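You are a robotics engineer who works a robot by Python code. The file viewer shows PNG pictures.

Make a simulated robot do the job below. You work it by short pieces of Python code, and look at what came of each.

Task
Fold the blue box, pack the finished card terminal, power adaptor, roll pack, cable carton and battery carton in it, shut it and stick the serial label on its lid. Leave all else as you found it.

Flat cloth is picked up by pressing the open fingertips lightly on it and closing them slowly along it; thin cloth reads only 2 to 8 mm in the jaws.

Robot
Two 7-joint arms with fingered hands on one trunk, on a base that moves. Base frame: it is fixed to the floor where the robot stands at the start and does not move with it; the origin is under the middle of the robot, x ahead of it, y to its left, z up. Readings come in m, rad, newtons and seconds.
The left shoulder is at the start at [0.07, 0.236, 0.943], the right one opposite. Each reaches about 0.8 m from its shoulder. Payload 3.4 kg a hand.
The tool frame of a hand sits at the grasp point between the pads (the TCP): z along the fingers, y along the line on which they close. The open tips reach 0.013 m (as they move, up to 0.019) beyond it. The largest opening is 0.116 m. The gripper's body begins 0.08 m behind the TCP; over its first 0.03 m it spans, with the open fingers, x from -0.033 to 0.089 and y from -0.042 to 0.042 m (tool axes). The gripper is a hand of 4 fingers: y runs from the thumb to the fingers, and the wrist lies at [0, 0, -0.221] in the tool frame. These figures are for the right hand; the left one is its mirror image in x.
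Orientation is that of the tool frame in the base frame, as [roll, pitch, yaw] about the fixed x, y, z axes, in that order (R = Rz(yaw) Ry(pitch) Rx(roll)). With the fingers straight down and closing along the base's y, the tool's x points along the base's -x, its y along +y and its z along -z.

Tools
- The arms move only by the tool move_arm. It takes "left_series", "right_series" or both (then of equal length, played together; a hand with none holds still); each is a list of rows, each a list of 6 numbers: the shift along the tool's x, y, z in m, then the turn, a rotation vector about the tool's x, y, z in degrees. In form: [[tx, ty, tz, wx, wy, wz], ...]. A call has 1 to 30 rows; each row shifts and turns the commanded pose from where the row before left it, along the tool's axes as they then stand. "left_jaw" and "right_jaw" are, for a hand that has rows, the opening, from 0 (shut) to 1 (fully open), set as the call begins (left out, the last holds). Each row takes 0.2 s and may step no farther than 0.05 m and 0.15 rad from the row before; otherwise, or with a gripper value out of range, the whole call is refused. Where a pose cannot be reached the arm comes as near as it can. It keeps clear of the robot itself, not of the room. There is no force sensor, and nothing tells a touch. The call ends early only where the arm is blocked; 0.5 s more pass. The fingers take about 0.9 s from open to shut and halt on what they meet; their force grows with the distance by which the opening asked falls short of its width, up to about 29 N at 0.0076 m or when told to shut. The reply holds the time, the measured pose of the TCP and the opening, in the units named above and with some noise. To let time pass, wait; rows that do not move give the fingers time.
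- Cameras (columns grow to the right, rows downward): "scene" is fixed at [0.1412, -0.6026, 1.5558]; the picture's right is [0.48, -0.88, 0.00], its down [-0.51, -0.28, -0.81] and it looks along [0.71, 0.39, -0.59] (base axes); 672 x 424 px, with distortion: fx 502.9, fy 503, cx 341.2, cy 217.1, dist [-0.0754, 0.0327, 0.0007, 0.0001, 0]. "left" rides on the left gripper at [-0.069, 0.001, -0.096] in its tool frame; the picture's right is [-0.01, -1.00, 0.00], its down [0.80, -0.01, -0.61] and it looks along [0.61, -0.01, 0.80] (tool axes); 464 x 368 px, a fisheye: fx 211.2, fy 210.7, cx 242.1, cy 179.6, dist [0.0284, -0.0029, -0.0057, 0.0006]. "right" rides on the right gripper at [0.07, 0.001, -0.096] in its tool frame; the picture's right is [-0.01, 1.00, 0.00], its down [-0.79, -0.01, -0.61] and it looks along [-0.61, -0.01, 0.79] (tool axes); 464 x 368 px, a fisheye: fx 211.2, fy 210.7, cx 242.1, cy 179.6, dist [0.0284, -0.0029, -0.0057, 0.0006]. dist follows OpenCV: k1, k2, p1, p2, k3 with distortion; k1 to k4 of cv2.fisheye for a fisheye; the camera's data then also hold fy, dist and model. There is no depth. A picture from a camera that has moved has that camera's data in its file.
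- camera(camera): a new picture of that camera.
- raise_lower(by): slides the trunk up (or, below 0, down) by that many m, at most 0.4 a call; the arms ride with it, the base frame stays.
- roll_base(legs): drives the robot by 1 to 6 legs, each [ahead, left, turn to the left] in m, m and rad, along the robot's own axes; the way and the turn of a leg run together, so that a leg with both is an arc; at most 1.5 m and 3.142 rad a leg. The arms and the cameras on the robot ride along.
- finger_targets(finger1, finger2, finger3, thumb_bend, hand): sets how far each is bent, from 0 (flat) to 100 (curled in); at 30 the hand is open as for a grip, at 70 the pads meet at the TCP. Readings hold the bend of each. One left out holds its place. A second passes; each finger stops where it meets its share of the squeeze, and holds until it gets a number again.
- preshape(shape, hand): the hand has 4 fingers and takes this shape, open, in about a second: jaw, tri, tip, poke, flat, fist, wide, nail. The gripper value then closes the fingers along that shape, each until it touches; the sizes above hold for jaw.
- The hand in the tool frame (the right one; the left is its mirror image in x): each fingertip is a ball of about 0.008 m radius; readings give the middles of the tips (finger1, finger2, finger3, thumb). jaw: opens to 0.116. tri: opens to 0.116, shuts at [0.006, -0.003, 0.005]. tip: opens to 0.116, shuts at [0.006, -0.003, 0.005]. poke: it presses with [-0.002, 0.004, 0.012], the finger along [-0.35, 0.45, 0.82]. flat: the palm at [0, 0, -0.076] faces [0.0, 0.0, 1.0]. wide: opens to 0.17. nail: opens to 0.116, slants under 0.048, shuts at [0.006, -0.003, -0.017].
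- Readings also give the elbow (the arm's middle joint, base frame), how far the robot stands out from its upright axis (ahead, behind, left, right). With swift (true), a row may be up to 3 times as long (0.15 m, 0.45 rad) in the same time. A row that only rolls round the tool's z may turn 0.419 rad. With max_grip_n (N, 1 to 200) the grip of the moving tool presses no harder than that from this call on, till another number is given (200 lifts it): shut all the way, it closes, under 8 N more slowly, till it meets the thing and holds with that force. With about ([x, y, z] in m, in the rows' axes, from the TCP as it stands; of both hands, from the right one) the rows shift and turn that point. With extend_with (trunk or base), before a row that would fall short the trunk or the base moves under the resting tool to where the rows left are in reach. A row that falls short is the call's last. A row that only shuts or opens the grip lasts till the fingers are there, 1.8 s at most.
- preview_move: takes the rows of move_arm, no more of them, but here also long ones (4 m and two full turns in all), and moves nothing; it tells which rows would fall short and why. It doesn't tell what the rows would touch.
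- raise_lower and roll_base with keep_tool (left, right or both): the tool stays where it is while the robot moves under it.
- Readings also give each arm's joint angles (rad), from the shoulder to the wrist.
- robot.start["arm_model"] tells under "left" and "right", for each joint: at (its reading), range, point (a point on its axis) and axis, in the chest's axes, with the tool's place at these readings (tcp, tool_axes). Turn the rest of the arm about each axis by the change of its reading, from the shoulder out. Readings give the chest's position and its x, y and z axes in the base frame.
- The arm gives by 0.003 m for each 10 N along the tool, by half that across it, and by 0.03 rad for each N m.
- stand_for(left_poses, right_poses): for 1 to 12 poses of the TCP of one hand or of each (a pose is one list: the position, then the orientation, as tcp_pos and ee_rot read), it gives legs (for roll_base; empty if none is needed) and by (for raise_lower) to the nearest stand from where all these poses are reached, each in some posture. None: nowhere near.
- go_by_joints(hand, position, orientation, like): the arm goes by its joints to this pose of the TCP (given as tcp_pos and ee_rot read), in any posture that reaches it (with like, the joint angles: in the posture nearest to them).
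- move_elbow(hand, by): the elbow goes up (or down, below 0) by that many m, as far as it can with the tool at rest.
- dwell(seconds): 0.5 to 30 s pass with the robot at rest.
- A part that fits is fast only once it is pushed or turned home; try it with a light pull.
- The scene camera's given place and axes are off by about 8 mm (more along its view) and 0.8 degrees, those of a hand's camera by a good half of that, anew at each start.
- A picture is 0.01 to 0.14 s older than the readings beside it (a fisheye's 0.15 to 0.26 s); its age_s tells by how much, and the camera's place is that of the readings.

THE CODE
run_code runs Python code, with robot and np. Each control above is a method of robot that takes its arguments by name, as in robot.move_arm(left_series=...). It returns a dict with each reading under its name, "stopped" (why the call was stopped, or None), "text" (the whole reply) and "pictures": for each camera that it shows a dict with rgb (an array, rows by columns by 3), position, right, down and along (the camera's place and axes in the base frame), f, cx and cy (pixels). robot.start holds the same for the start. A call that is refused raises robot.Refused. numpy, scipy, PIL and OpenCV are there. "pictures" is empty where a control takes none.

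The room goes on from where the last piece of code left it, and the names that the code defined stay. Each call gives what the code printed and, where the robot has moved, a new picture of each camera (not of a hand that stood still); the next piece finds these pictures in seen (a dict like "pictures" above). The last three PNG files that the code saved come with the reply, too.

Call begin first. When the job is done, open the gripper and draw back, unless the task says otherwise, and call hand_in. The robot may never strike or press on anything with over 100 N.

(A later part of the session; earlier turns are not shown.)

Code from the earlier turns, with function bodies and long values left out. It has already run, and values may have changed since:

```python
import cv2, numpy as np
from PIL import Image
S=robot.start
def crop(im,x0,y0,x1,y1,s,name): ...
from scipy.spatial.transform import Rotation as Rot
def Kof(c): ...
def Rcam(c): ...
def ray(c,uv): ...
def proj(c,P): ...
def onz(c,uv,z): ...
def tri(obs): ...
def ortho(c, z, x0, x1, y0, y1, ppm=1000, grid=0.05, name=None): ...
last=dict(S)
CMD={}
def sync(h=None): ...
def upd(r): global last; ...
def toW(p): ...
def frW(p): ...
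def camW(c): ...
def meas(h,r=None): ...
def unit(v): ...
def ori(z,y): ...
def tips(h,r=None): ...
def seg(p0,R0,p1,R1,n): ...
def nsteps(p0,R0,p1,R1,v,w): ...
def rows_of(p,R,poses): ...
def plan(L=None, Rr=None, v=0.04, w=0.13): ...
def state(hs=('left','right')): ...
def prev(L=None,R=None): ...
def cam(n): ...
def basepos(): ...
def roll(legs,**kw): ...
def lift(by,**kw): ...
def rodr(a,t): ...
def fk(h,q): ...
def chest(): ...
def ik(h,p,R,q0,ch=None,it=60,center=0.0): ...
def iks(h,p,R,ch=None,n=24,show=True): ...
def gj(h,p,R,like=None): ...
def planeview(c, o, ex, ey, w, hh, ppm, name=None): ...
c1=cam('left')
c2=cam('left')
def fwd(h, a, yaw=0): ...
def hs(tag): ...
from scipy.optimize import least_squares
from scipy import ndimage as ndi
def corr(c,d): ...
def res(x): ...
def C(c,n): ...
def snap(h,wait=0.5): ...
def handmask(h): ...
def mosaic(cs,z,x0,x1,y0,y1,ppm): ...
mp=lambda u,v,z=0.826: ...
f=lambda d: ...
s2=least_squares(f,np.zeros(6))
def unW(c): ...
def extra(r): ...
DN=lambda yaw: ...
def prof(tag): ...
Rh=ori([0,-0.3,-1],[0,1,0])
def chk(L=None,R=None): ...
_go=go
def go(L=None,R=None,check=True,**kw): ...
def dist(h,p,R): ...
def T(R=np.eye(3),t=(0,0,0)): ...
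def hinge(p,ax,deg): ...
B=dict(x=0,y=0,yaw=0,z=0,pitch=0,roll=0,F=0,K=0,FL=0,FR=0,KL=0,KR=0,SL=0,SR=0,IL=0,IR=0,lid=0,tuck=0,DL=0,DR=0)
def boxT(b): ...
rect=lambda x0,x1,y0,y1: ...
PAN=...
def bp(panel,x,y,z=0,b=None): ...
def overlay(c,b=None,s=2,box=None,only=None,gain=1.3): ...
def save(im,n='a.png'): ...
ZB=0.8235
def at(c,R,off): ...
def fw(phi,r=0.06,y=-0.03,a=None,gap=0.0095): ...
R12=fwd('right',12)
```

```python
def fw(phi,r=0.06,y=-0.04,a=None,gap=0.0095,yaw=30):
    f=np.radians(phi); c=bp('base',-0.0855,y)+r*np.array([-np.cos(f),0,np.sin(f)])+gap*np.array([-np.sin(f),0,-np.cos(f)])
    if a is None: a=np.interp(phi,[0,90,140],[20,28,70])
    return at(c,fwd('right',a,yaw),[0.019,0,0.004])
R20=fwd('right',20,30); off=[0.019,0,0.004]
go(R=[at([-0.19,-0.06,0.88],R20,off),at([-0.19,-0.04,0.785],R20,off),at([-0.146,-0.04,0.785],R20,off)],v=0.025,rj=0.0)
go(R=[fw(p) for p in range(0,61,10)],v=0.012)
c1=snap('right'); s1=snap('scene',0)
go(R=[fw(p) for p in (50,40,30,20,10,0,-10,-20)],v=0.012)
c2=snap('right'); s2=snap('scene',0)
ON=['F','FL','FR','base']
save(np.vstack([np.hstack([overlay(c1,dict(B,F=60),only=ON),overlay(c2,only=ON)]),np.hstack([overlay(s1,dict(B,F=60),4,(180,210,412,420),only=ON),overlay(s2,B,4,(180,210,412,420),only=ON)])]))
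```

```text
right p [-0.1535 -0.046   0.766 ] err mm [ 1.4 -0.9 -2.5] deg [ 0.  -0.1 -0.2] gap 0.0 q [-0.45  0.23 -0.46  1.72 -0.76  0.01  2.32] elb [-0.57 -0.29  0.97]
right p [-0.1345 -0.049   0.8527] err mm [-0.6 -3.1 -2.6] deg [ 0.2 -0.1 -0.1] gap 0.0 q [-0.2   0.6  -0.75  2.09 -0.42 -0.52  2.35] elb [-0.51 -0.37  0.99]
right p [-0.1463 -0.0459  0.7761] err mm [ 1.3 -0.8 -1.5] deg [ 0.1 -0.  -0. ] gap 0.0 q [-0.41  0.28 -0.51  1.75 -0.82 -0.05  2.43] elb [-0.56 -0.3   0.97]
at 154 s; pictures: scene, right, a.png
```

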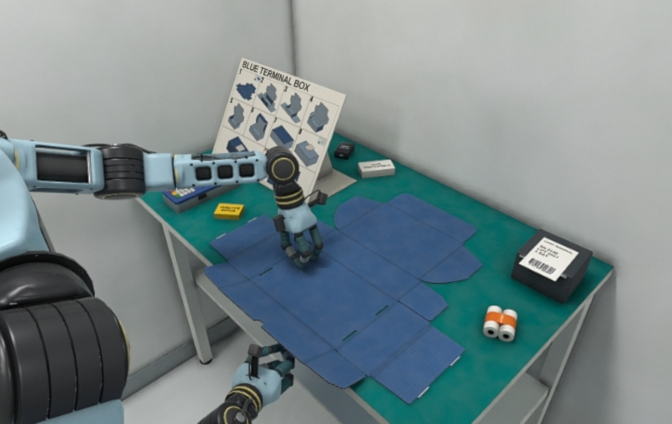

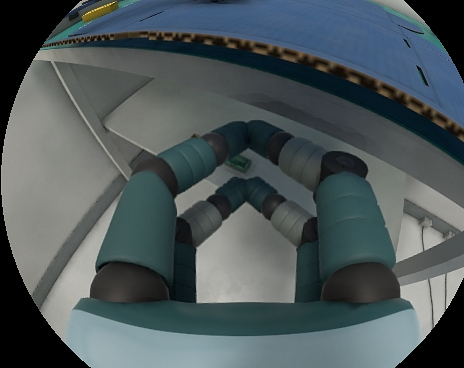

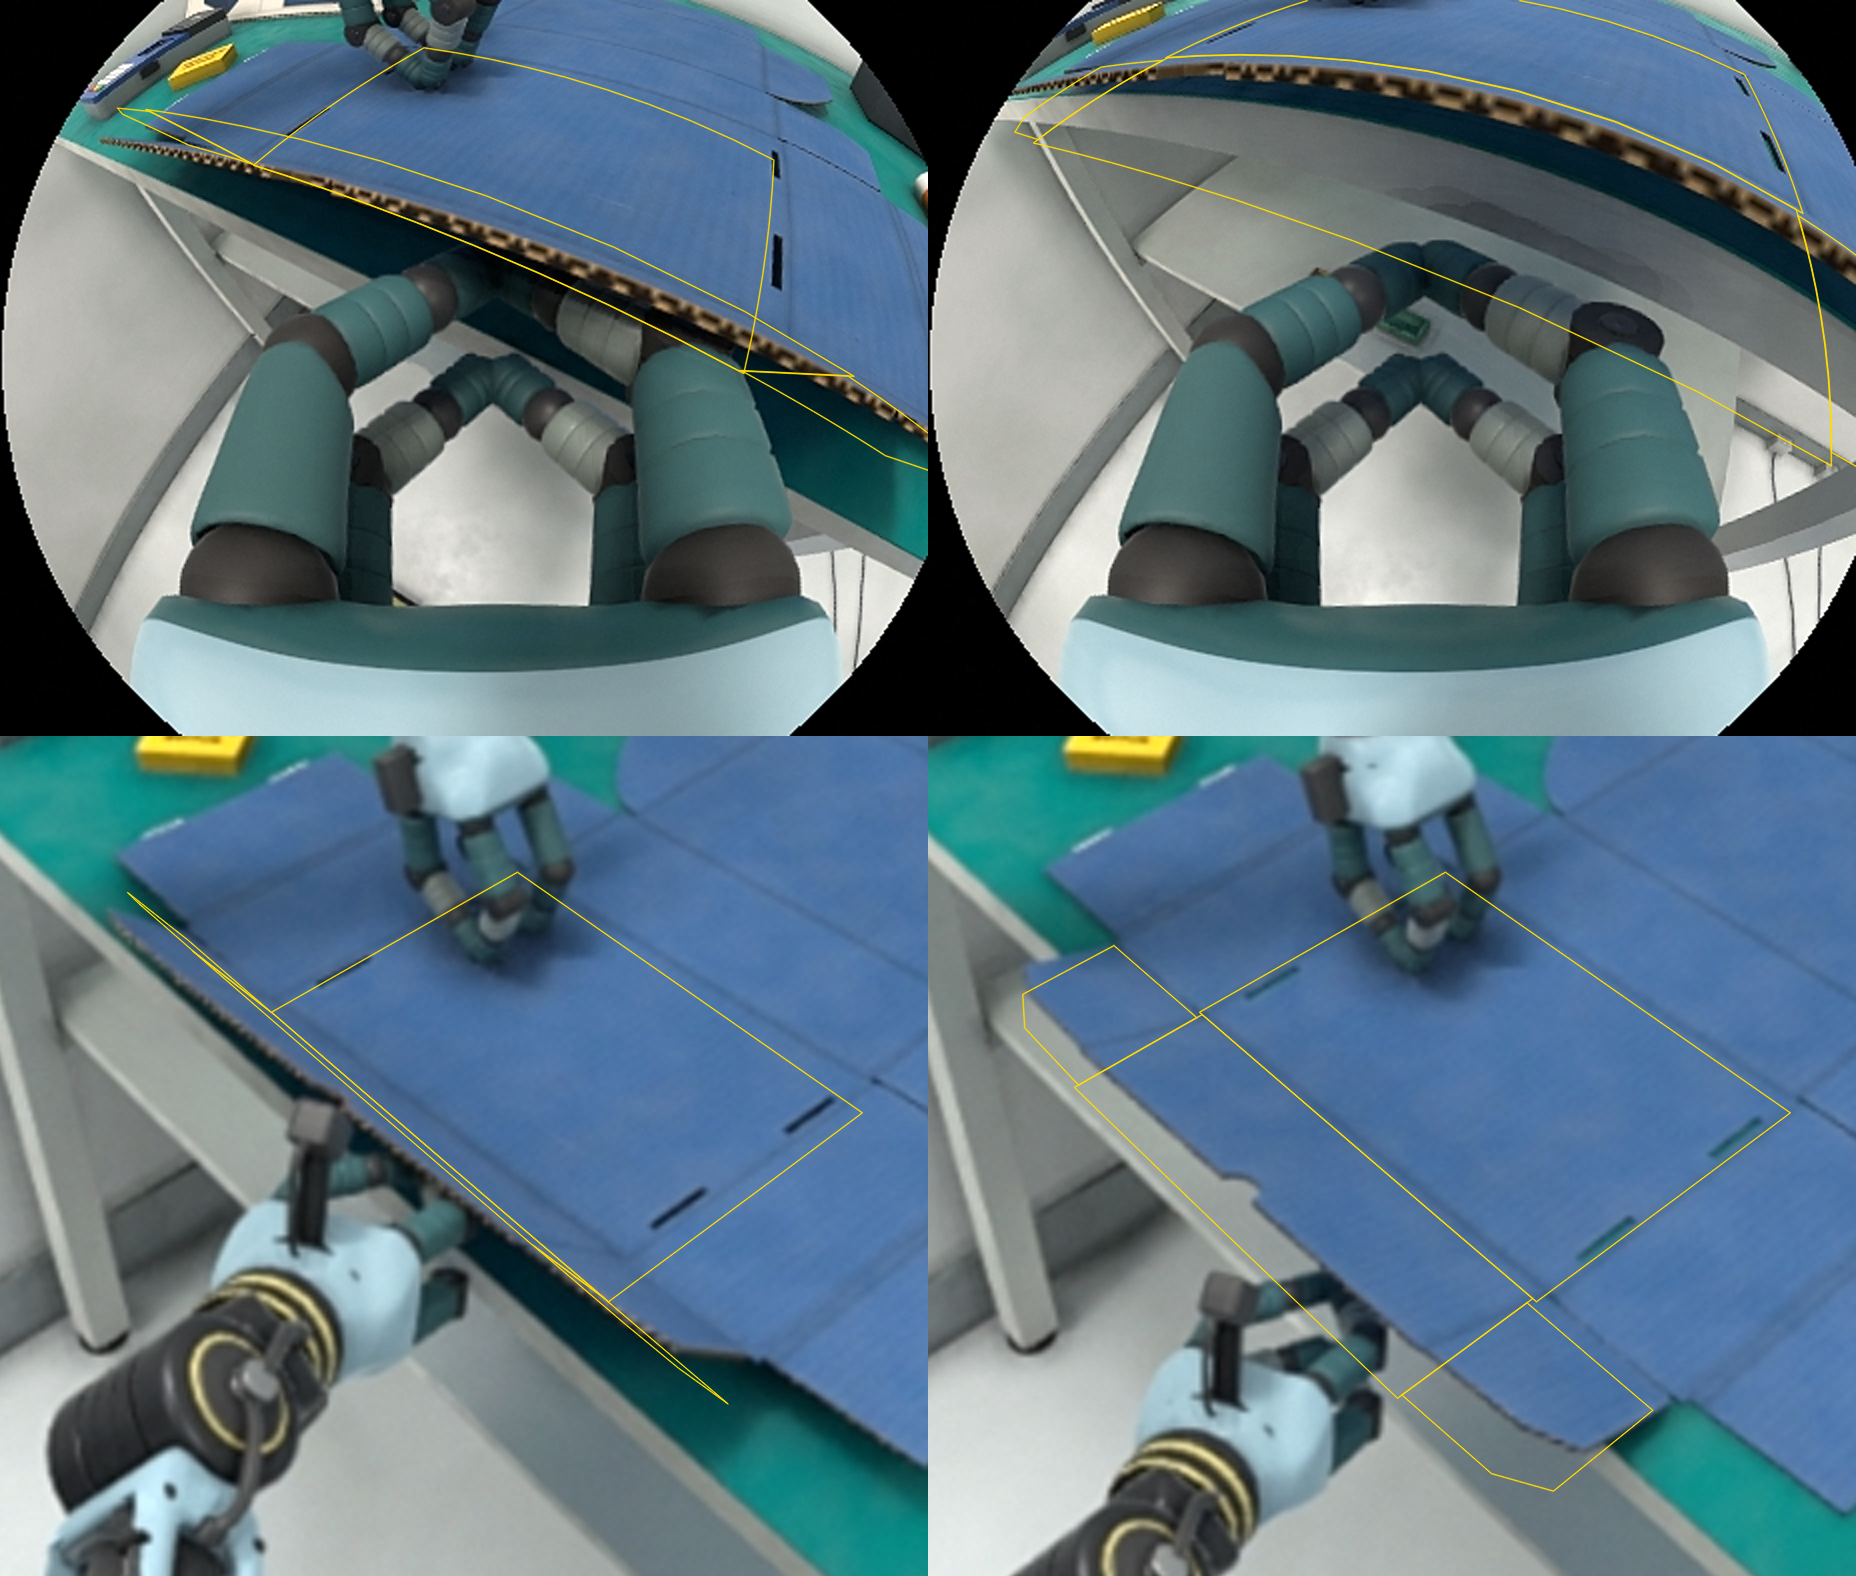

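```python
l0=S['pictures']['left']
for z in (0.15,0.25): print(z,onz(l0,[[278,93],[230,130],[325,130],[278,184]],z).round(3).tolist())
def fit(obs,free,b=None,verbose=True):
    # obs: (cam,(u,v),panel,(x,y))
    b=dict(b or B); scl=np.array([0.001 if k in 'xyz' else 1.0 for k in free])
    def f(v):
        bb=dict(b,**dict(zip(free,v*scl))); M=boxT(bb)
        return np.concatenate([proj(c,(M[pn]@[xy[0],xy[1],0,1])[:3])[0]-np.array(uv) for c,uv,pn,xy in obs]+[0.003*(v-v0)])
    v0=np.array([b[k] for k in free])/scl
    s=least_squares(f,v0); b.update({k:float(a) for k,a in zip(free,s.x*scl)})
    if verbose: print({k:round(b[k],4) for k in free},'res',s.fun[:-len(free)].round(1))
    return b
SLOTS=[(0.0457,0.1266),(-0.0457,0.1266),(0.0457,-0.1266),(-0.0457,-0.1266)]
def findslots(c,b=None,rad=0.02):
    b=b or B; out=[]; M=boxT(b)['base']
    for xy in SLOTS:
        uv=proj(c,(M@[xy[0],xy[1],0,1])[:3])[0]
        if not(5<uv[0]<c['rgb'].shape[1]-5 and 5<uv[1]<c['rgb'].shape[0]-5): continue
        o=(M@[xy[0]+0.0175+rad,xy[1]+rad,0,1])[:3]
        im=planeview(c,o,-M[:3,1],-M[:3,0],2*rad,0.035+2*rad,2000).astype(np.uint8)
        f=im[...,2]; bg=np.median(f); d=np.clip((cv2.medianBlur(np.ascontiguousarray(f),31).astype(float)-f)/max(bg,1),0,None); lab,n=ndi.label(d>0.15)
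        if (im[...,2]<im[...,1]*1.1).mean()>0.15: continue
        for k in range(1,n+1):
            m=lab==k; rr,cc=np.nonzero(m); L=(rr.max()-rr.min())/2; Wd=(cc.max()-cc.min())/2
            if 30<L<39 and Wd<11 and m.sum()>150:
                P=o-M[:3,0]*((rr.max()+rr.min())/2+.5)/2000-M[:3,1]*(np.average(cc,weights=d[m])+.5)/2000
                out.append((c,proj(c,P)[0],'base',xy))
    return out
ob=findslots(s2); print(len(ob))
ob+=[(s2,(180+(1229-928)/4-.5,210+(1175-736)/4-.5),'F',(-0.1645,0.011)),(s2,(180+(1587-928)/4-.5,210+(1449-736)/4-.5),'FR',(-0.147,-0.211)),(s2,(180+(1027-928)/4-.5,210+(965-736)/4-.5),'FL',(-0.147,0.211))]
B=fit(ob,['x','y','yaw','F'])
save(overlay(s2,B,3,(160,150,520,424)))
state()
```

```text
0.15 [[0.216, 0.004, 0.15], [0.027, 0.222, 0.15], [0.044, -0.253, 0.15], [-0.304, -0.046, 0.15]]
0.25 [[0.241, 0.022, 0.25], [0.072, 0.216, 0.25], [0.087, -0.208, 0.25], [-0.224, -0.024, 0.25]]
3
{'x': 0.0057, 'y': -0.0008, 'yaw': 1.4774, 'F': 19.3663} res [ 0.4  0.2  0.4 -0.1  0.4  0.1 -0.8 -0.2 -0.2 -0.4 -0.1  0.4]
left p [0.033  0.0796 0.8371] err mm [ 3.  -0.4  3.1] deg [-0.  -0.3  0. ] gap 0.0002 q [ 0.98  0.22 -0.98  0.87  1.12 -1.36  2.04] elb [-0.25  0.27  1.09]
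right p [-0.1467 -0.0459  0.7759] err mm [ 0.8 -0.8 -1.7] deg [ 0.1  0.1 -0. ] gap 0.0 q [-0.41  0.28 -0.51  1.75 -0.82 -0.05  2.43] elb [-0.56 -0.3   0.97]
at 154 s; pictures: a.png
```

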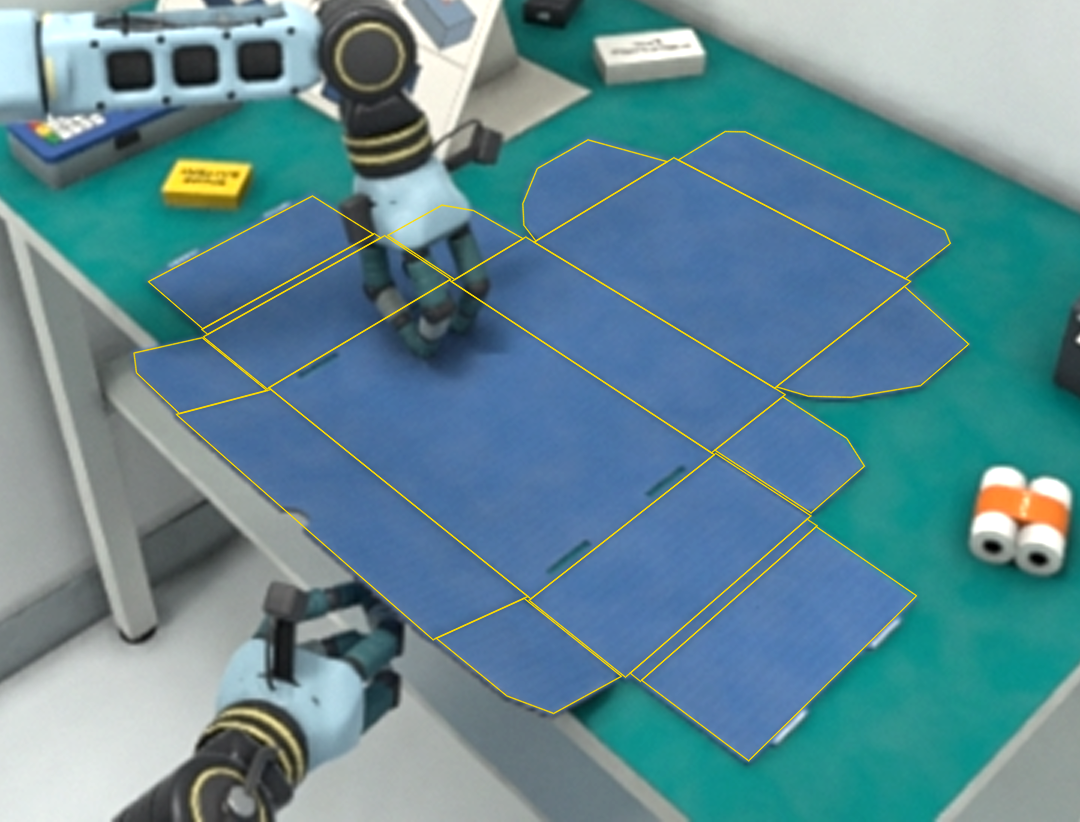

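```python
go(R=[at([-0.21,-0.06,0.77],R20,off),at([-0.24,-0.08,0.78],R20,off)],v=0.025)
p=CMD['left'][0]
go(L=(p+[-0.062,0,0],Rot.from_euler('z',-1.5,degrees=True).as_matrix()@CMD['left'][1]),v=0.006)
s=snap('scene'); B['x']-=0.06; B['yaw']=0
ob=findslots(s); print(len(ob)); B=fit(ob,['x','y','yaw'])
save(overlay(s,B,3,(160,150,520,424)))
```

```text
right p [-0.2483 -0.0864  0.7633] err mm [ 0.6 -1.3 -0.2] deg [-0.   0.3  0. ] gap 0.0 q [-0.82  0.13 -0.24  1.85 -0.93  0.28  2.31] elb [-0.66 -0.27  1.02]
left p [-0.0279  0.0818  0.8375] err mm [4.1 1.8 3.5] deg [-0.1 -0.6  0.1] gap 0.0002 q [ 0.84  0.42 -1.01  1.31  1.11 -1.39  2.22] elb [-0.28  0.32  1.07]
0
{'x': -0.0543, 'y': -0.0008, 'yaw': 0.0} res []
at 159 s; pictures: scene, right, left, a.png
```

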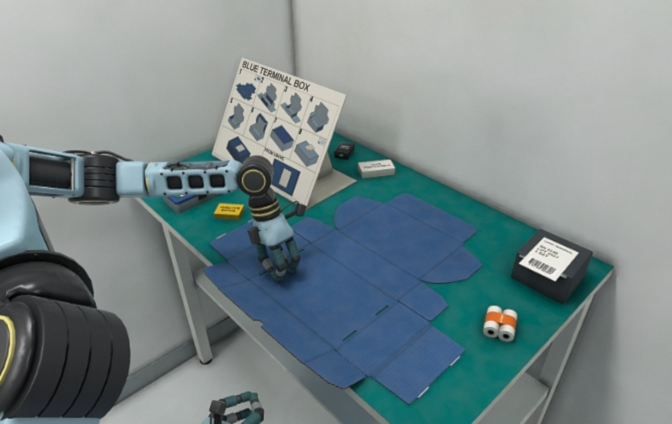

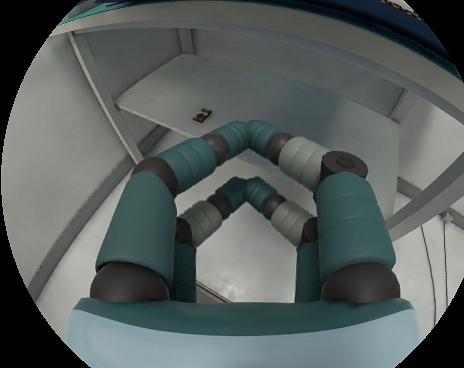

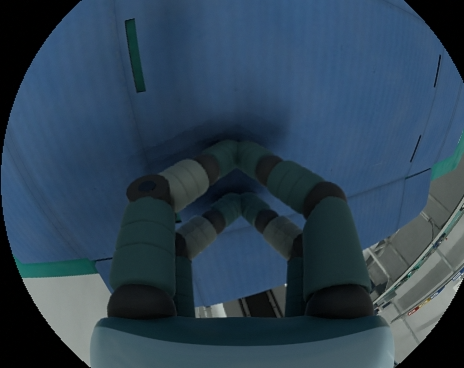

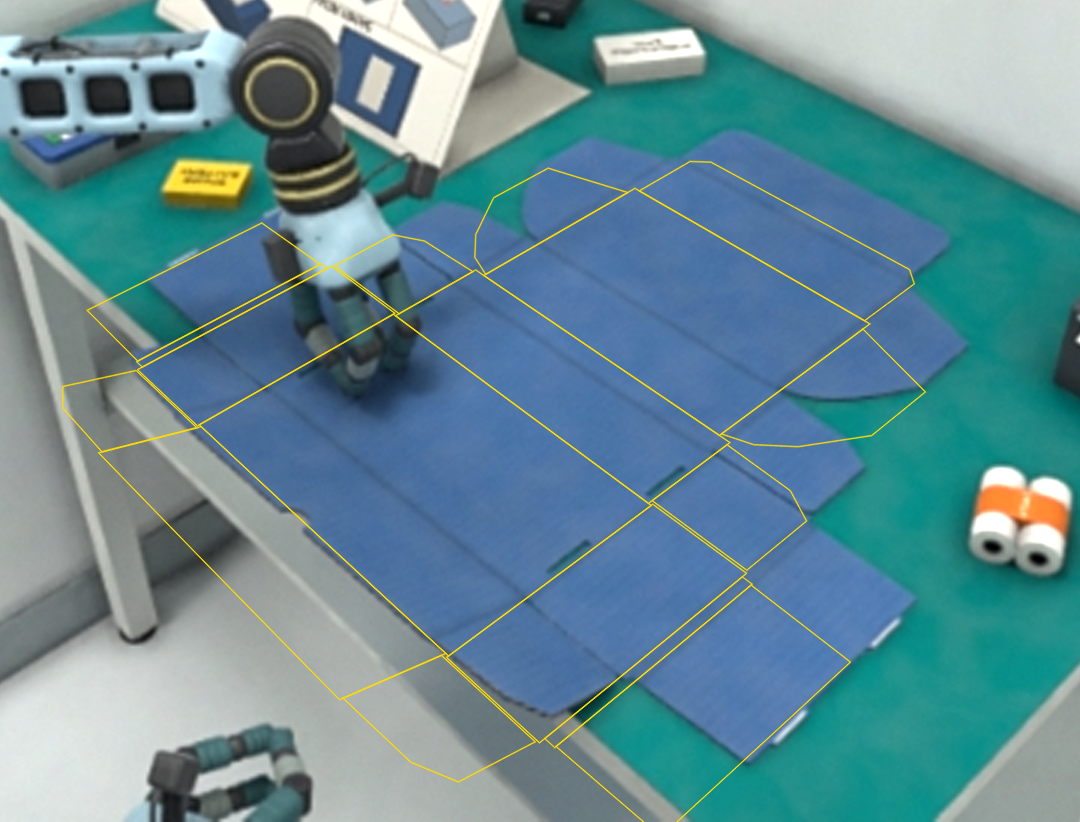

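```python
B['x']=0.0057; B['yaw']=1.48
p=CMD['left'][0]
go(L=(p+[0,0,0.04],None),quiet=True)
Rv=ori([0,0,-1],[0,1,0])
go(L=(np.array([0.02,0.02,0.865]),Rv),lj=1.0)
for z in np.arange(0.842,0.828,-0.003):
    go(L=(np.array([0.02,0.02,z]),None),quiet=True,v=0.01)
    print(round(z,4),meas('left')[0],tips('left')[:,2],np.array(last['left_fingertips'])[:,1],last['left_bend'])
p=CMD['left'][0]
go(L=(p+[-0.062,0,0],Rot.from_euler('z',-1.5,degrees=True).as_matrix()@CMD['left'][1]),v=0.006)
s=snap('scene'); b=dict(B,x=B['x']-0.06,yaw=0)
ob=findslots(s,b); print(len(ob))
if ob: B=fit(ob,['x','y','yaw'],b)
save(overlay(s,B,3,(160,150,520,424)))
```

```text
left p [0.0224 0.0192 0.8655] err mm [ 2.4 -0.8  0.5] deg [ 0.1 -0.  -0. ] gap 0.1161 q [ 1.14 -0.07 -1.14  0.68  0.95 -1.5   2.25] elb [-0.23  0.19  1.12]
0.842 [0.0221 0.0199 0.8429] [0.8375 0.8377 0.8379 0.8379] [ 0.0661  0.065  -0.0665 -0.0665] [30.0, 30.0, 30.0, 28.0]
0.839 [0.0225 0.0202 0.8394] [0.834  0.8342 0.8344 0.8344] [ 0.0661  0.065  -0.0665 -0.0665] [30.0, 30.0, 30.0, 28.0]
0.836 [0.0236 0.0196 0.8369] [0.8315 0.8317 0.8319 0.8319] [ 0.0661  0.065  -0.0665 -0.0665] [30.0, 30.0, 30.0, 28.0]
0.833 [0.0227 0.0201 0.8345] [0.8291 0.8293 0.8314 0.8295] [ 0.0661  0.065  -0.0667 -0.0665] [30.0, 30.0, 30.0, 28.0]
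0.83 [0.0227 0.0193 0.834 ] [0.8302 0.8288 0.8309 0.8291] [ 0.0663  0.0673 -0.0667 -0.0665] [30.0, 29.0, 30.0, 29.0]
left p [-0.0387  0.0203  0.8334] err mm [3.3 0.3 3.4] deg [-0.  -0.2  0. ] gap 0.1149 q [ 0.97  0.12 -1.2   1.12  0.92 -1.54  2.44] elb [-0.25  0.24  1.08]
0
at 167 s; pictures: scene, left, a.png
```

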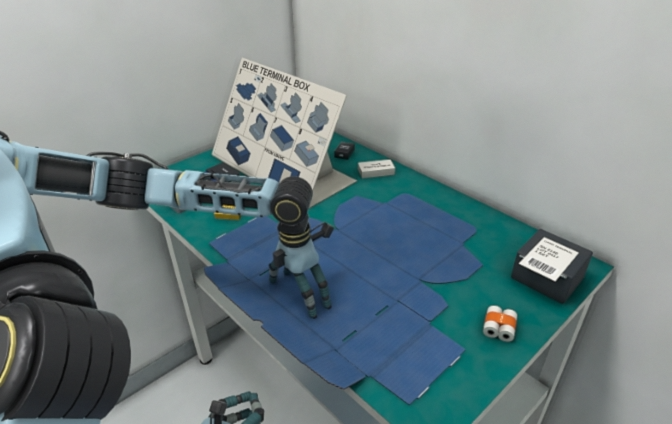

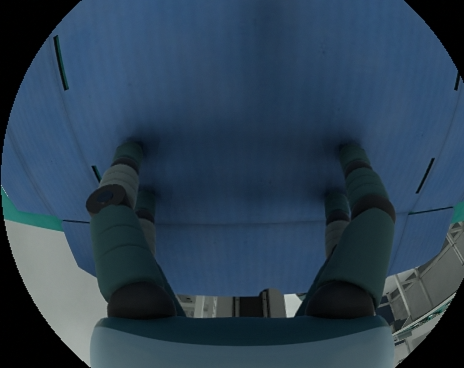

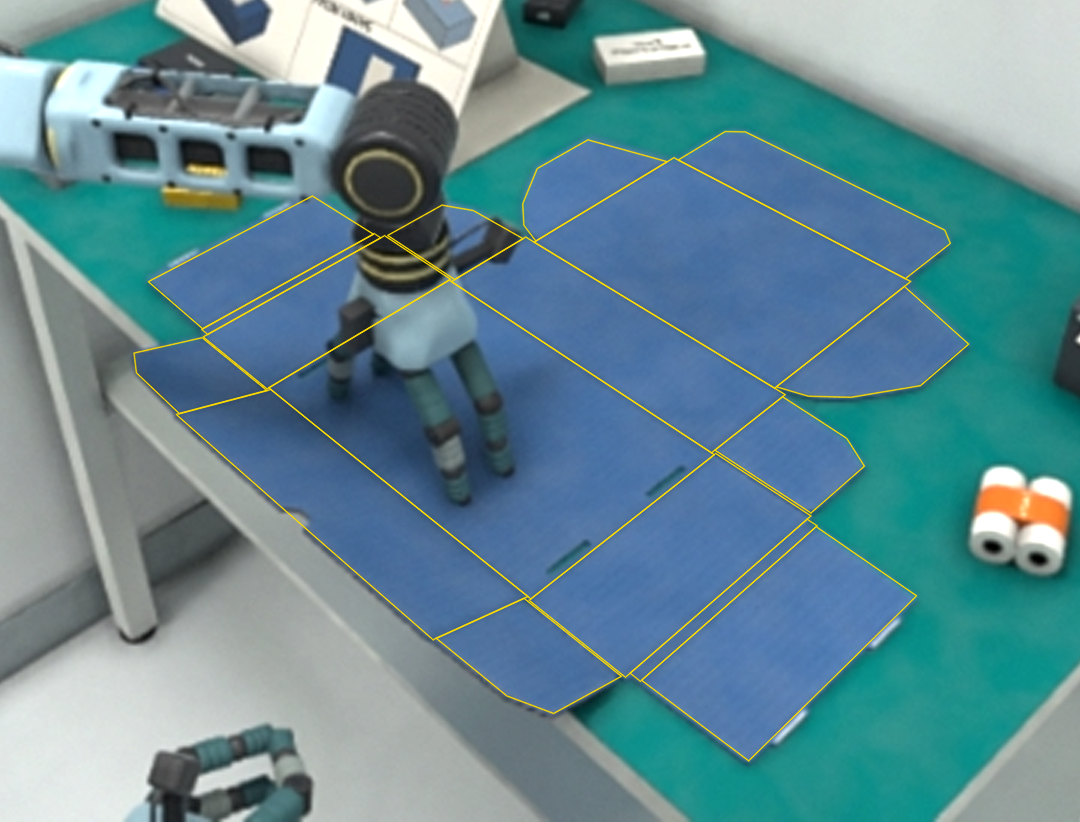

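```python
ZB=0.8225
p=CMD['left'][0]
go(L=[(p+[0,0,0.03],None),(np.array([0.0,0.1,0.93]),ori([0.2,-0.2,-1],[0,1,0]))],quiet=True)
def pinchR(a,yaw=10):
    a=np.radians(a); return Rot.from_euler('z',yaw,degrees=True).as_matrix()@ori([np.cos(a),0,-np.sin(a)],[0,0,1] if a<1.2 else [1,0,0])
Rp=pinchR(22,1.5)
g=bp('F',-0.0855-0.055,-0.045); print(g)
offp=[0,0,0.005]
go(R=[at(g-0.075*Rp[:,2]+[0,0,-0.02],Rp,offp),at(g-0.06*Rp[:,2],Rp,offp)],rj=0.35)
go(R=at(g,Rp,offp),v=0.015)
save(np.hstack([overlay(snap('right')),overlay(snap('left'))]))
```

```text
[-0.1305 -0.0494  0.8407]
right p [-0.1903 -0.0501  0.8646] err mm [ 0.5  0.9 -0.5] deg [-0.1  0.1  0.1] gap 0.04 q [-0.64  0.12 -0.7   2.07 -1.37 -0.7   1.19] elb [-0.63 -0.25  1.  ]
right p [-0.1333 -0.05    0.8405] err mm [ 1.8 -0.5 -2.1] deg [-0.1  0.1  0.1] gap 0.04 q [-0.47  0.05 -0.63  1.92 -1.24 -0.65  1.14] elb [-0.59 -0.23  0.97]
at 175 s; pictures: scene, right, left, a.png
```

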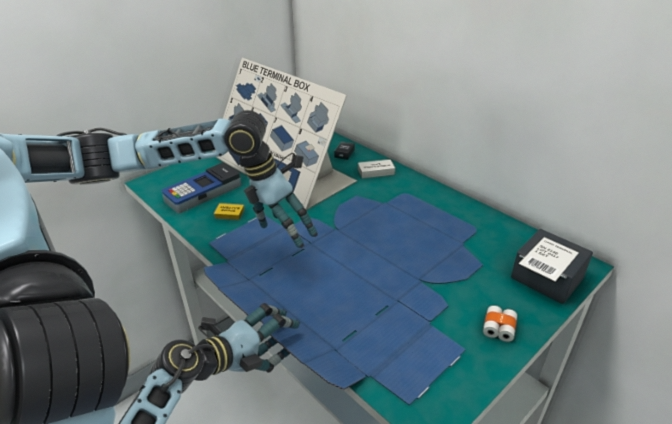

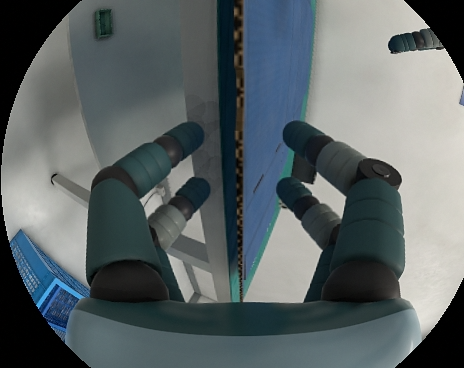

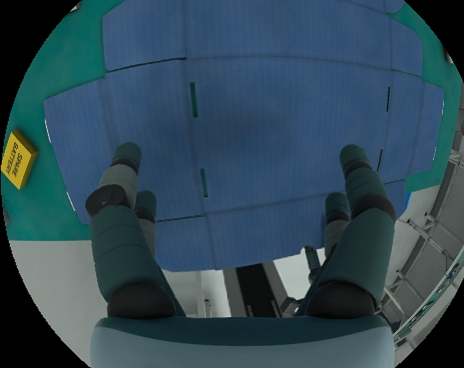

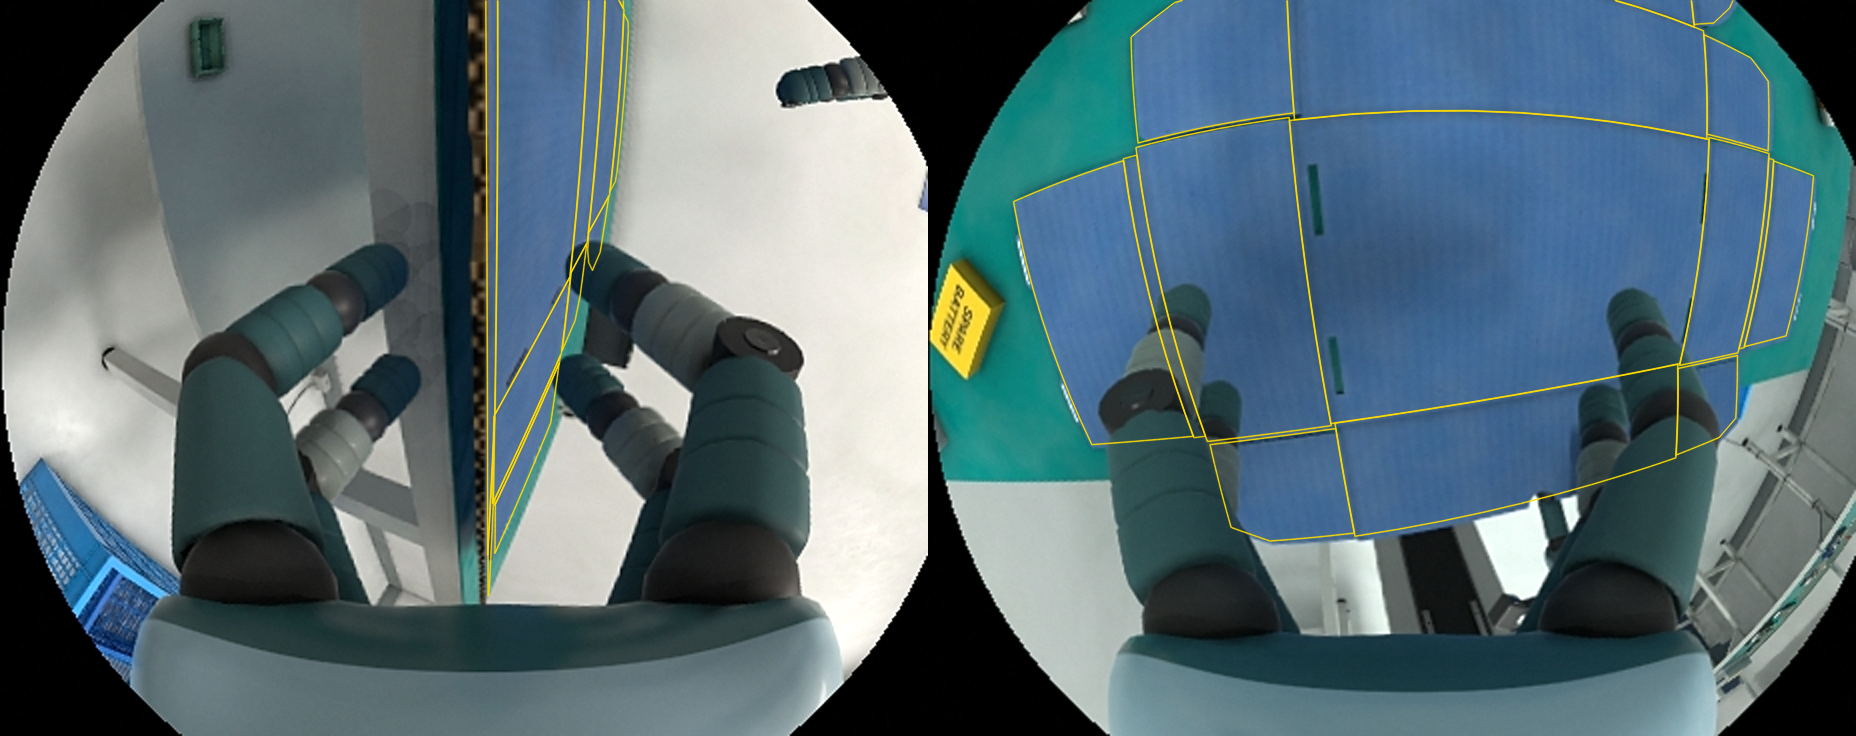

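```python
go(R=(None,None),rj=0.0,max_grip_n=12); print(last['right_fingertips'])
p,R=CMD['right']
go(R=(p+[-0.062,0.0,0.001],pinchR(22,0)),v=0.008)
s=snap('scene'); l=snap('left',0); b=dict(B,x=B['x']-0.06,yaw=0,y=0.002)
ob=findslots(s,b)+findslots(l,b); print(len(ob))
if ob: B=fit(ob,['x','y','yaw'],b)
save(overlay(s,B,3,(160,150,520,424)))
```

```text
right p [-0.133  -0.0499  0.8405] err mm [ 2.1 -0.4 -2.1] deg [-0.1  0.1  0.1] gap 0.0 q [-0.47  0.05 -0.63  1.92 -1.24 -0.64  1.14] elb [-0.59 -0.23  0.97]
[[0.0195, 0.0071, 0.0039], [-0.0189, 0.0075, 0.0043], [-0.0186, -0.0059, 0.004], [0.0175, -0.006, 0.004]]
right p [-0.196  -0.0514  0.8419] err mm [ 1.1 -1.9 -1.7] deg [-0.1  0.   0.2] gap 0.0 q [-0.64  0.11 -0.7   1.99 -1.47 -0.7   1.32] elb [-0.62 -0.25  0.99]
6
{'x': -0.0573, 'y': -0.0057, 'yaw': -0.2154} res [ 0.2  1.2  0.1  1.5  0.3  1.4 -0.   1.6 -1.2 -0.8 -1.7 -0.9]
at 180 s; pictures: scene, right, a.png
```

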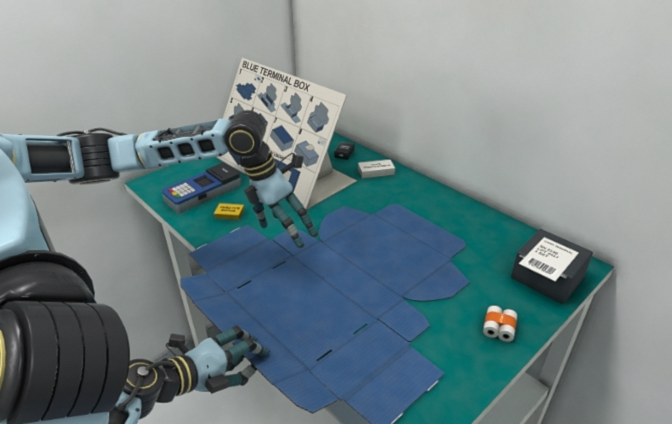

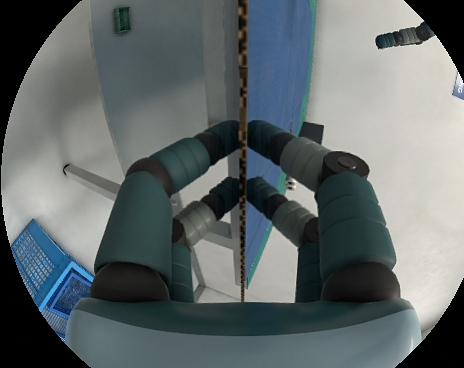

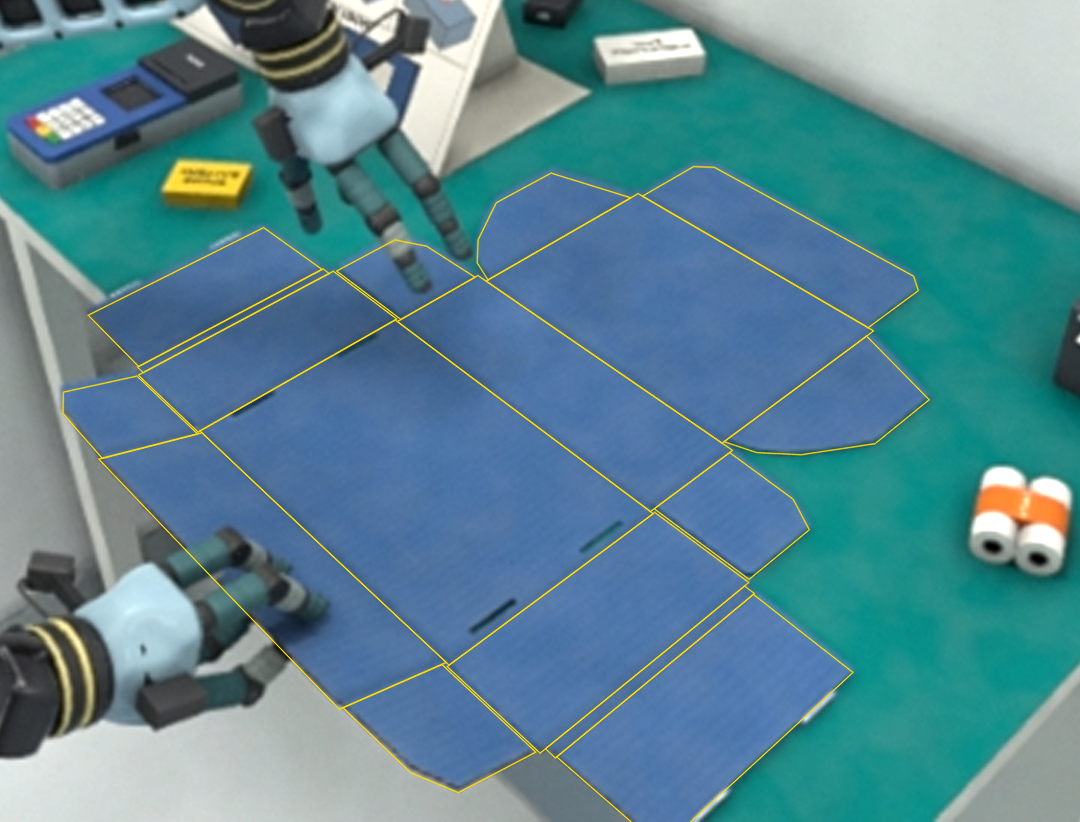

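```python
keep=CMD['right']
lift(0.09,keep_tool='right'); roll([[0.09,0,0]],keep_tool='right'); print(keep[0]); state()
Rv=ori([0,0,-1],[0,1,0])
ph=bp('K',0.0855+0.042,0.03)
go(L=[(np.array([ph[0],ph[1],0.88]),Rv),(np.array([ph[0],ph[1],0.845]),Rv)])
go(L=(np.array([ph[0]-0.002,ph[1],0.829]),Rv),v=0.006)
save(np.hstack([overlay(snap('left')),overlay(snap('right'))]))
```

```text
chest [-0.5479 -0.0009  1.3163]
base (array([-0.4588, -0.0012]), -0.0050000000000000044)
[-0.1971 -0.0495  0.8436]
left p [0.094  0.1007 1.0204] err mm [0. 0. 0.] deg [0. 0. 0.] gap 0.1149 q [ 0.98  0.52 -1.01  1.54  1.04 -1.49  2.38] elb [-0.17  0.35  1.19]
right p [-0.1961 -0.0506  0.8426] err mm [0. 0. 0.] deg [0. 0. 0.] gap 0.0 q [-0.63  0.22 -0.85  1.66 -1.81 -0.9   1.87] elb [-0.54 -0.28  1.08]
left p [0.0695 0.0236 0.8456] err mm [-0.8 -0.2  0.6] deg [-0.  -0.1 -0.1] gap 0.1149 q [ 0.93 -0.04 -1.19  0.7   0.87 -1.32  2.28] elb [-0.17  0.19  1.16]
left p [0.0688 0.022  0.8339] err mm [ 0.4 -1.8  4.9] deg [ 0.1 -0.1 -0.3] gap 0.1149 q [ 0.93 -0.08 -1.19  0.61  0.86 -1.27  2.25] elb [-0.17  0.19  1.16]
at 189 s; pictures: scene, left, a.png
```

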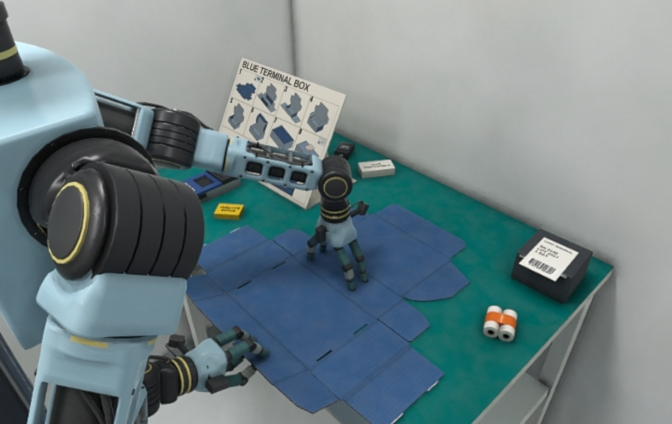

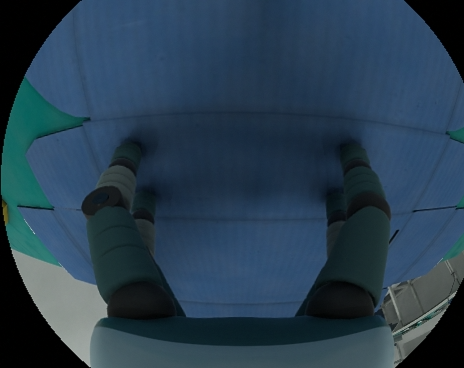

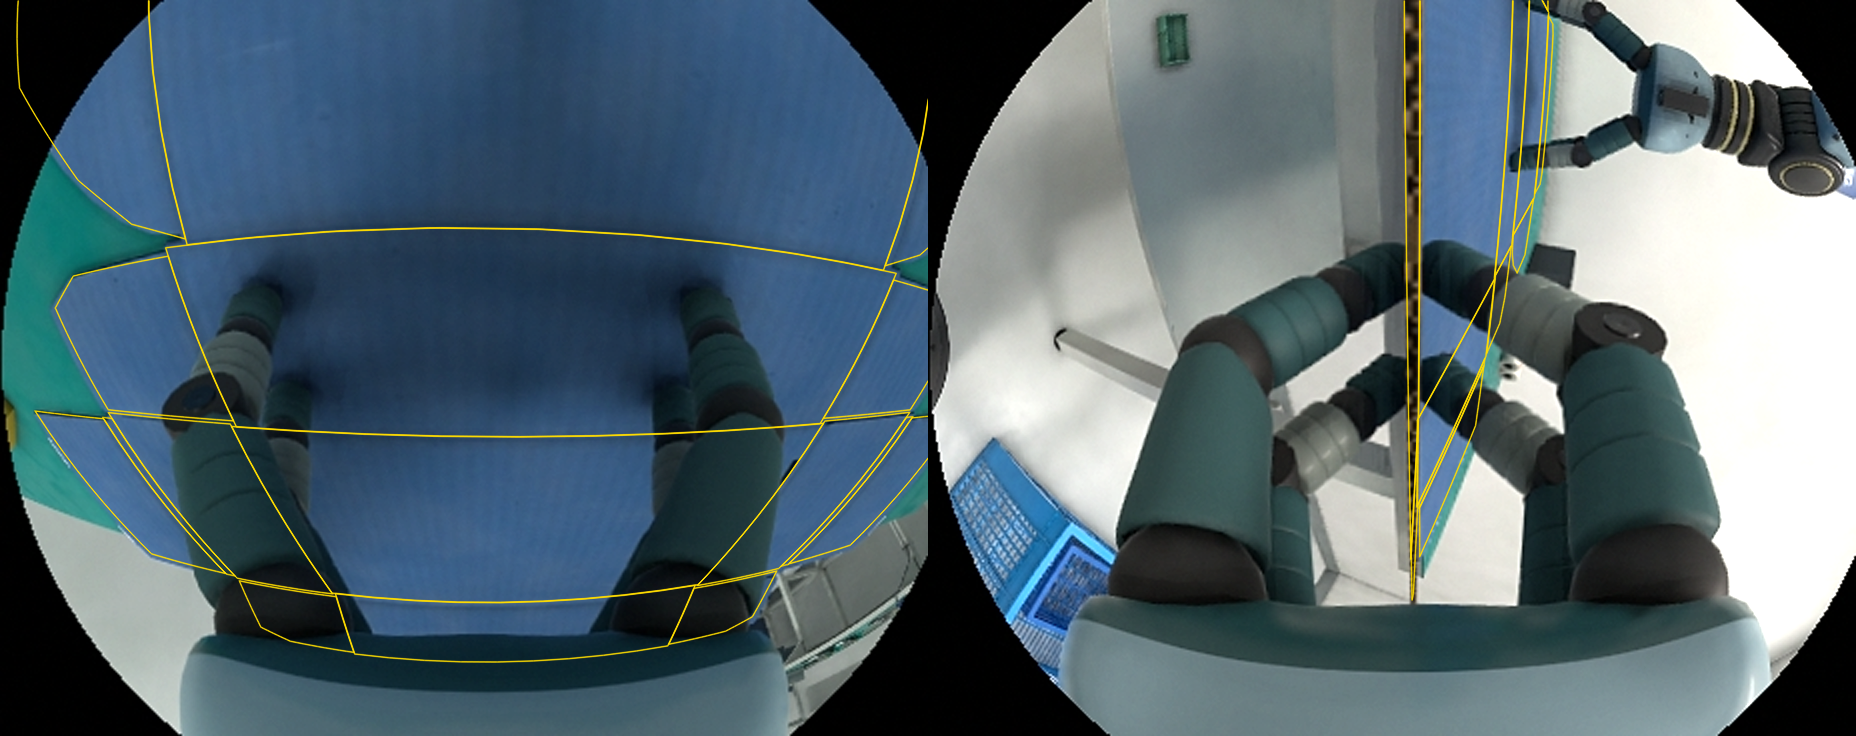

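```python
def rotabout(pose,c,ax,deg,degR=None):
    R=rodr(unit(ax),np.radians(deg)); R2=R if degR is None else rodr(unit(ax),np.radians(degR))
    return (c+R@(pose[0]-c),R2@pose[1])
kc=bp('base',0.0855,0); kax=boxT(B)['base'][:3,1]
P0=(keep[0]+[0.0015,0,0.001],keep[1])
def pitchB(th,b=None):
    b=dict(b or B); R=rodr(kax,np.radians(th)); c=kc+R@(bp('base',0,0,b=b)-kc)
    b.update(x=c[0],y=c[1],z=c[2]-ZB,pitch=th,K=th); return b
go(R=[rotabout(P0,kc,kax,t,t*0.85) for t in range(0,51,5)],v=0.02)
s=snap('scene'); l=snap('left',0)
b=pitchB(50); b['F']=25
save(np.hstack([overlay(s,b,2,(130,56,594,424)),overlay(l,b)])); state()
```

```text
right p [-0.0996 -0.0503  1.0084] err mm [-0.8 -0.5  0.3] deg [-0.1  0.1  0.3] gap 0.0 q [-0.18 -0.13 -0.7   2.3  -0.48 -1.82  0.41] elb [-0.42 -0.18  1.05]
left p [0.0688 0.0222 0.8341] err mm [ 0.4 -1.6  5.1] deg [ 0.1 -0.1 -0.4] gap 0.115 q [ 0.93 -0.08 -1.19  0.61  0.86 -1.27  2.25] elb [-0.17  0.19  1.16]
right p [-0.0995 -0.0504  1.0084] err mm [-0.8 -0.6  0.3] deg [-0.   0.   0.1] gap 0.0 q [-0.18 -0.13 -0.7   2.3  -0.49 -1.81  0.42] elb [-0.42 -0.18  1.05]
at 192 s; pictures: scene, right, a.png
```

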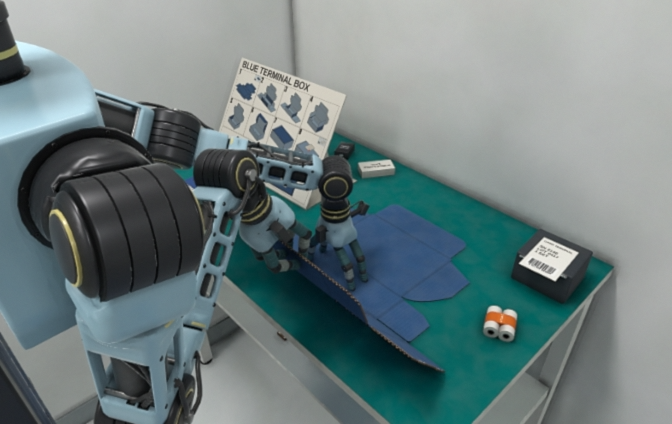

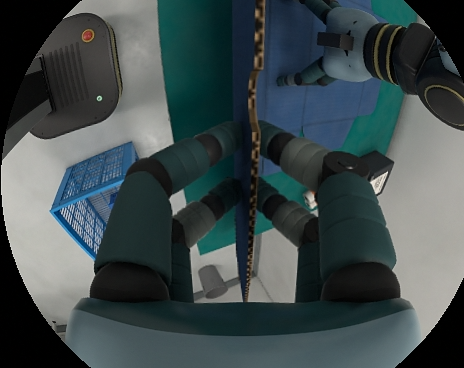

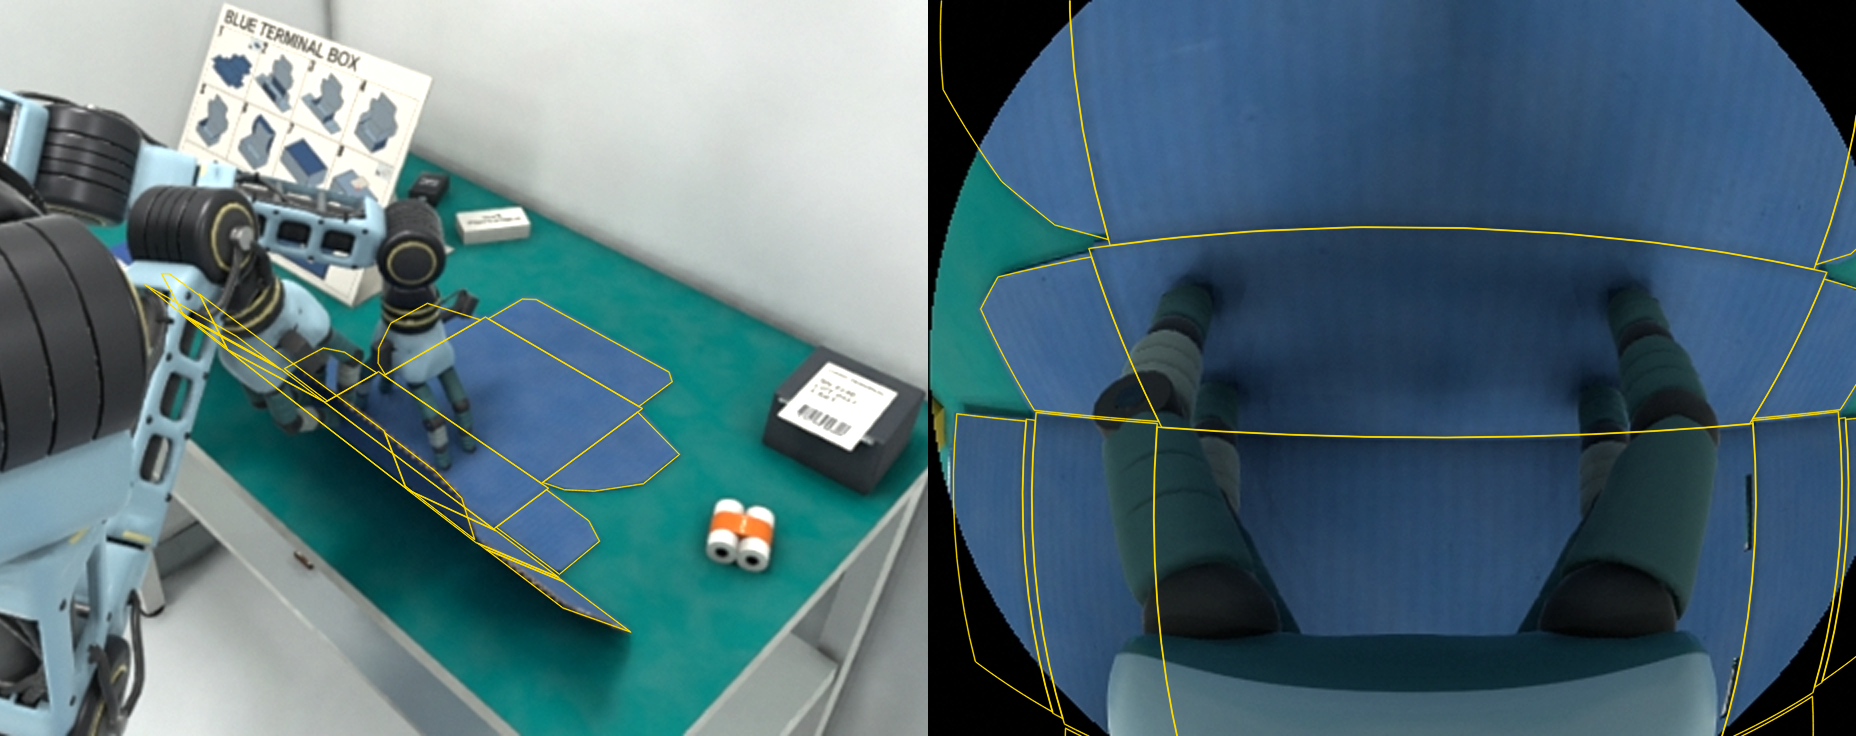

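```python
go(R=[rotabout(P0,kc,kax,t,42.5+(t-50)*0.55) for t in (55,60,64)],v=0.012)
s1=snap('scene'); r1=snap('right',0)
go(R=[rotabout(P0,kc,kax,t,42.5+(t-50)*0.6) for t in (58,52,46,42)],v=0.015)
p=CMD['left'][0]
go(L=[(p+[0,0,0.03],None)],v=0.01)
go(L=[(p+[0.0,0.0,0.10],None),(p+[0.0,0.06,0.27],ori([0.4,-0.2,-1],[0,1,0]))],v=0.025)
s2=snap('scene')
b=pitchB(64); b['F']=25
save(np.hstack([overlay(s1,b,2,(130,56,594,424)),overlay(s2,pitchB(42),2,(130,56,594,424))])); state()
```

```text
right p [-0.0527 -0.0499  1.0337] err mm [-2.6  0.1  0.5] deg [ 0.  -0.1  0.4] gap 0.0 q [ 1.21  0.54 -1.47  2.11  0.94 -1.64  1.52] elb [-0.16 -0.35  1.23]
right p [-0.1247 -0.0483  0.989 ] err mm [-1.4  1.4  0.4] deg [ 0.2 -0.   0.4] gap 0.0 q [ 1.08  0.52 -1.75  2.35  0.46 -1.72  1.82] elb [-0.17 -0.35  1.19]
left p [0.068  0.0246 0.8598] err mm [-0.3  0.8  0.8] deg [-0.   0.1 -0.3] gap 0.1154 q [ 0.95  0.01 -1.23  0.81  0.9  -1.36  2.33] elb [-0.16  0.21  1.16]
left p [0.0667 0.0847 1.099 ] err mm [-1.7  0.9  0. ] deg [ 0.2 -0.1 -0. ] gap 0.1154 q [ 1.02  0.58 -0.97  1.87  0.94 -1.59  2.57] elb [-0.18  0.37  1.2 ]
left p [0.0664 0.0846 1.0986] err mm [-2.   0.8 -0.4] deg [ 0.1 -0.1 -0. ] gap 0.1154 q [ 1.01  0.58 -0.97  1.87  0.94 -1.59  2.57] elb [-0.18  0.37  1.2 ]
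right p [-0.1232 -0.0497  0.9878] err mm [ 0.1  0.  -0.8] deg [0.  0.1 0.4] gap 0.0 q [ 1.08  0.52 -1.75  2.35  0.46 -1.72  1.82] elb [-0.17 -0.35  1.19]
at 203 s; pictures: scene, right, left, a.png
```

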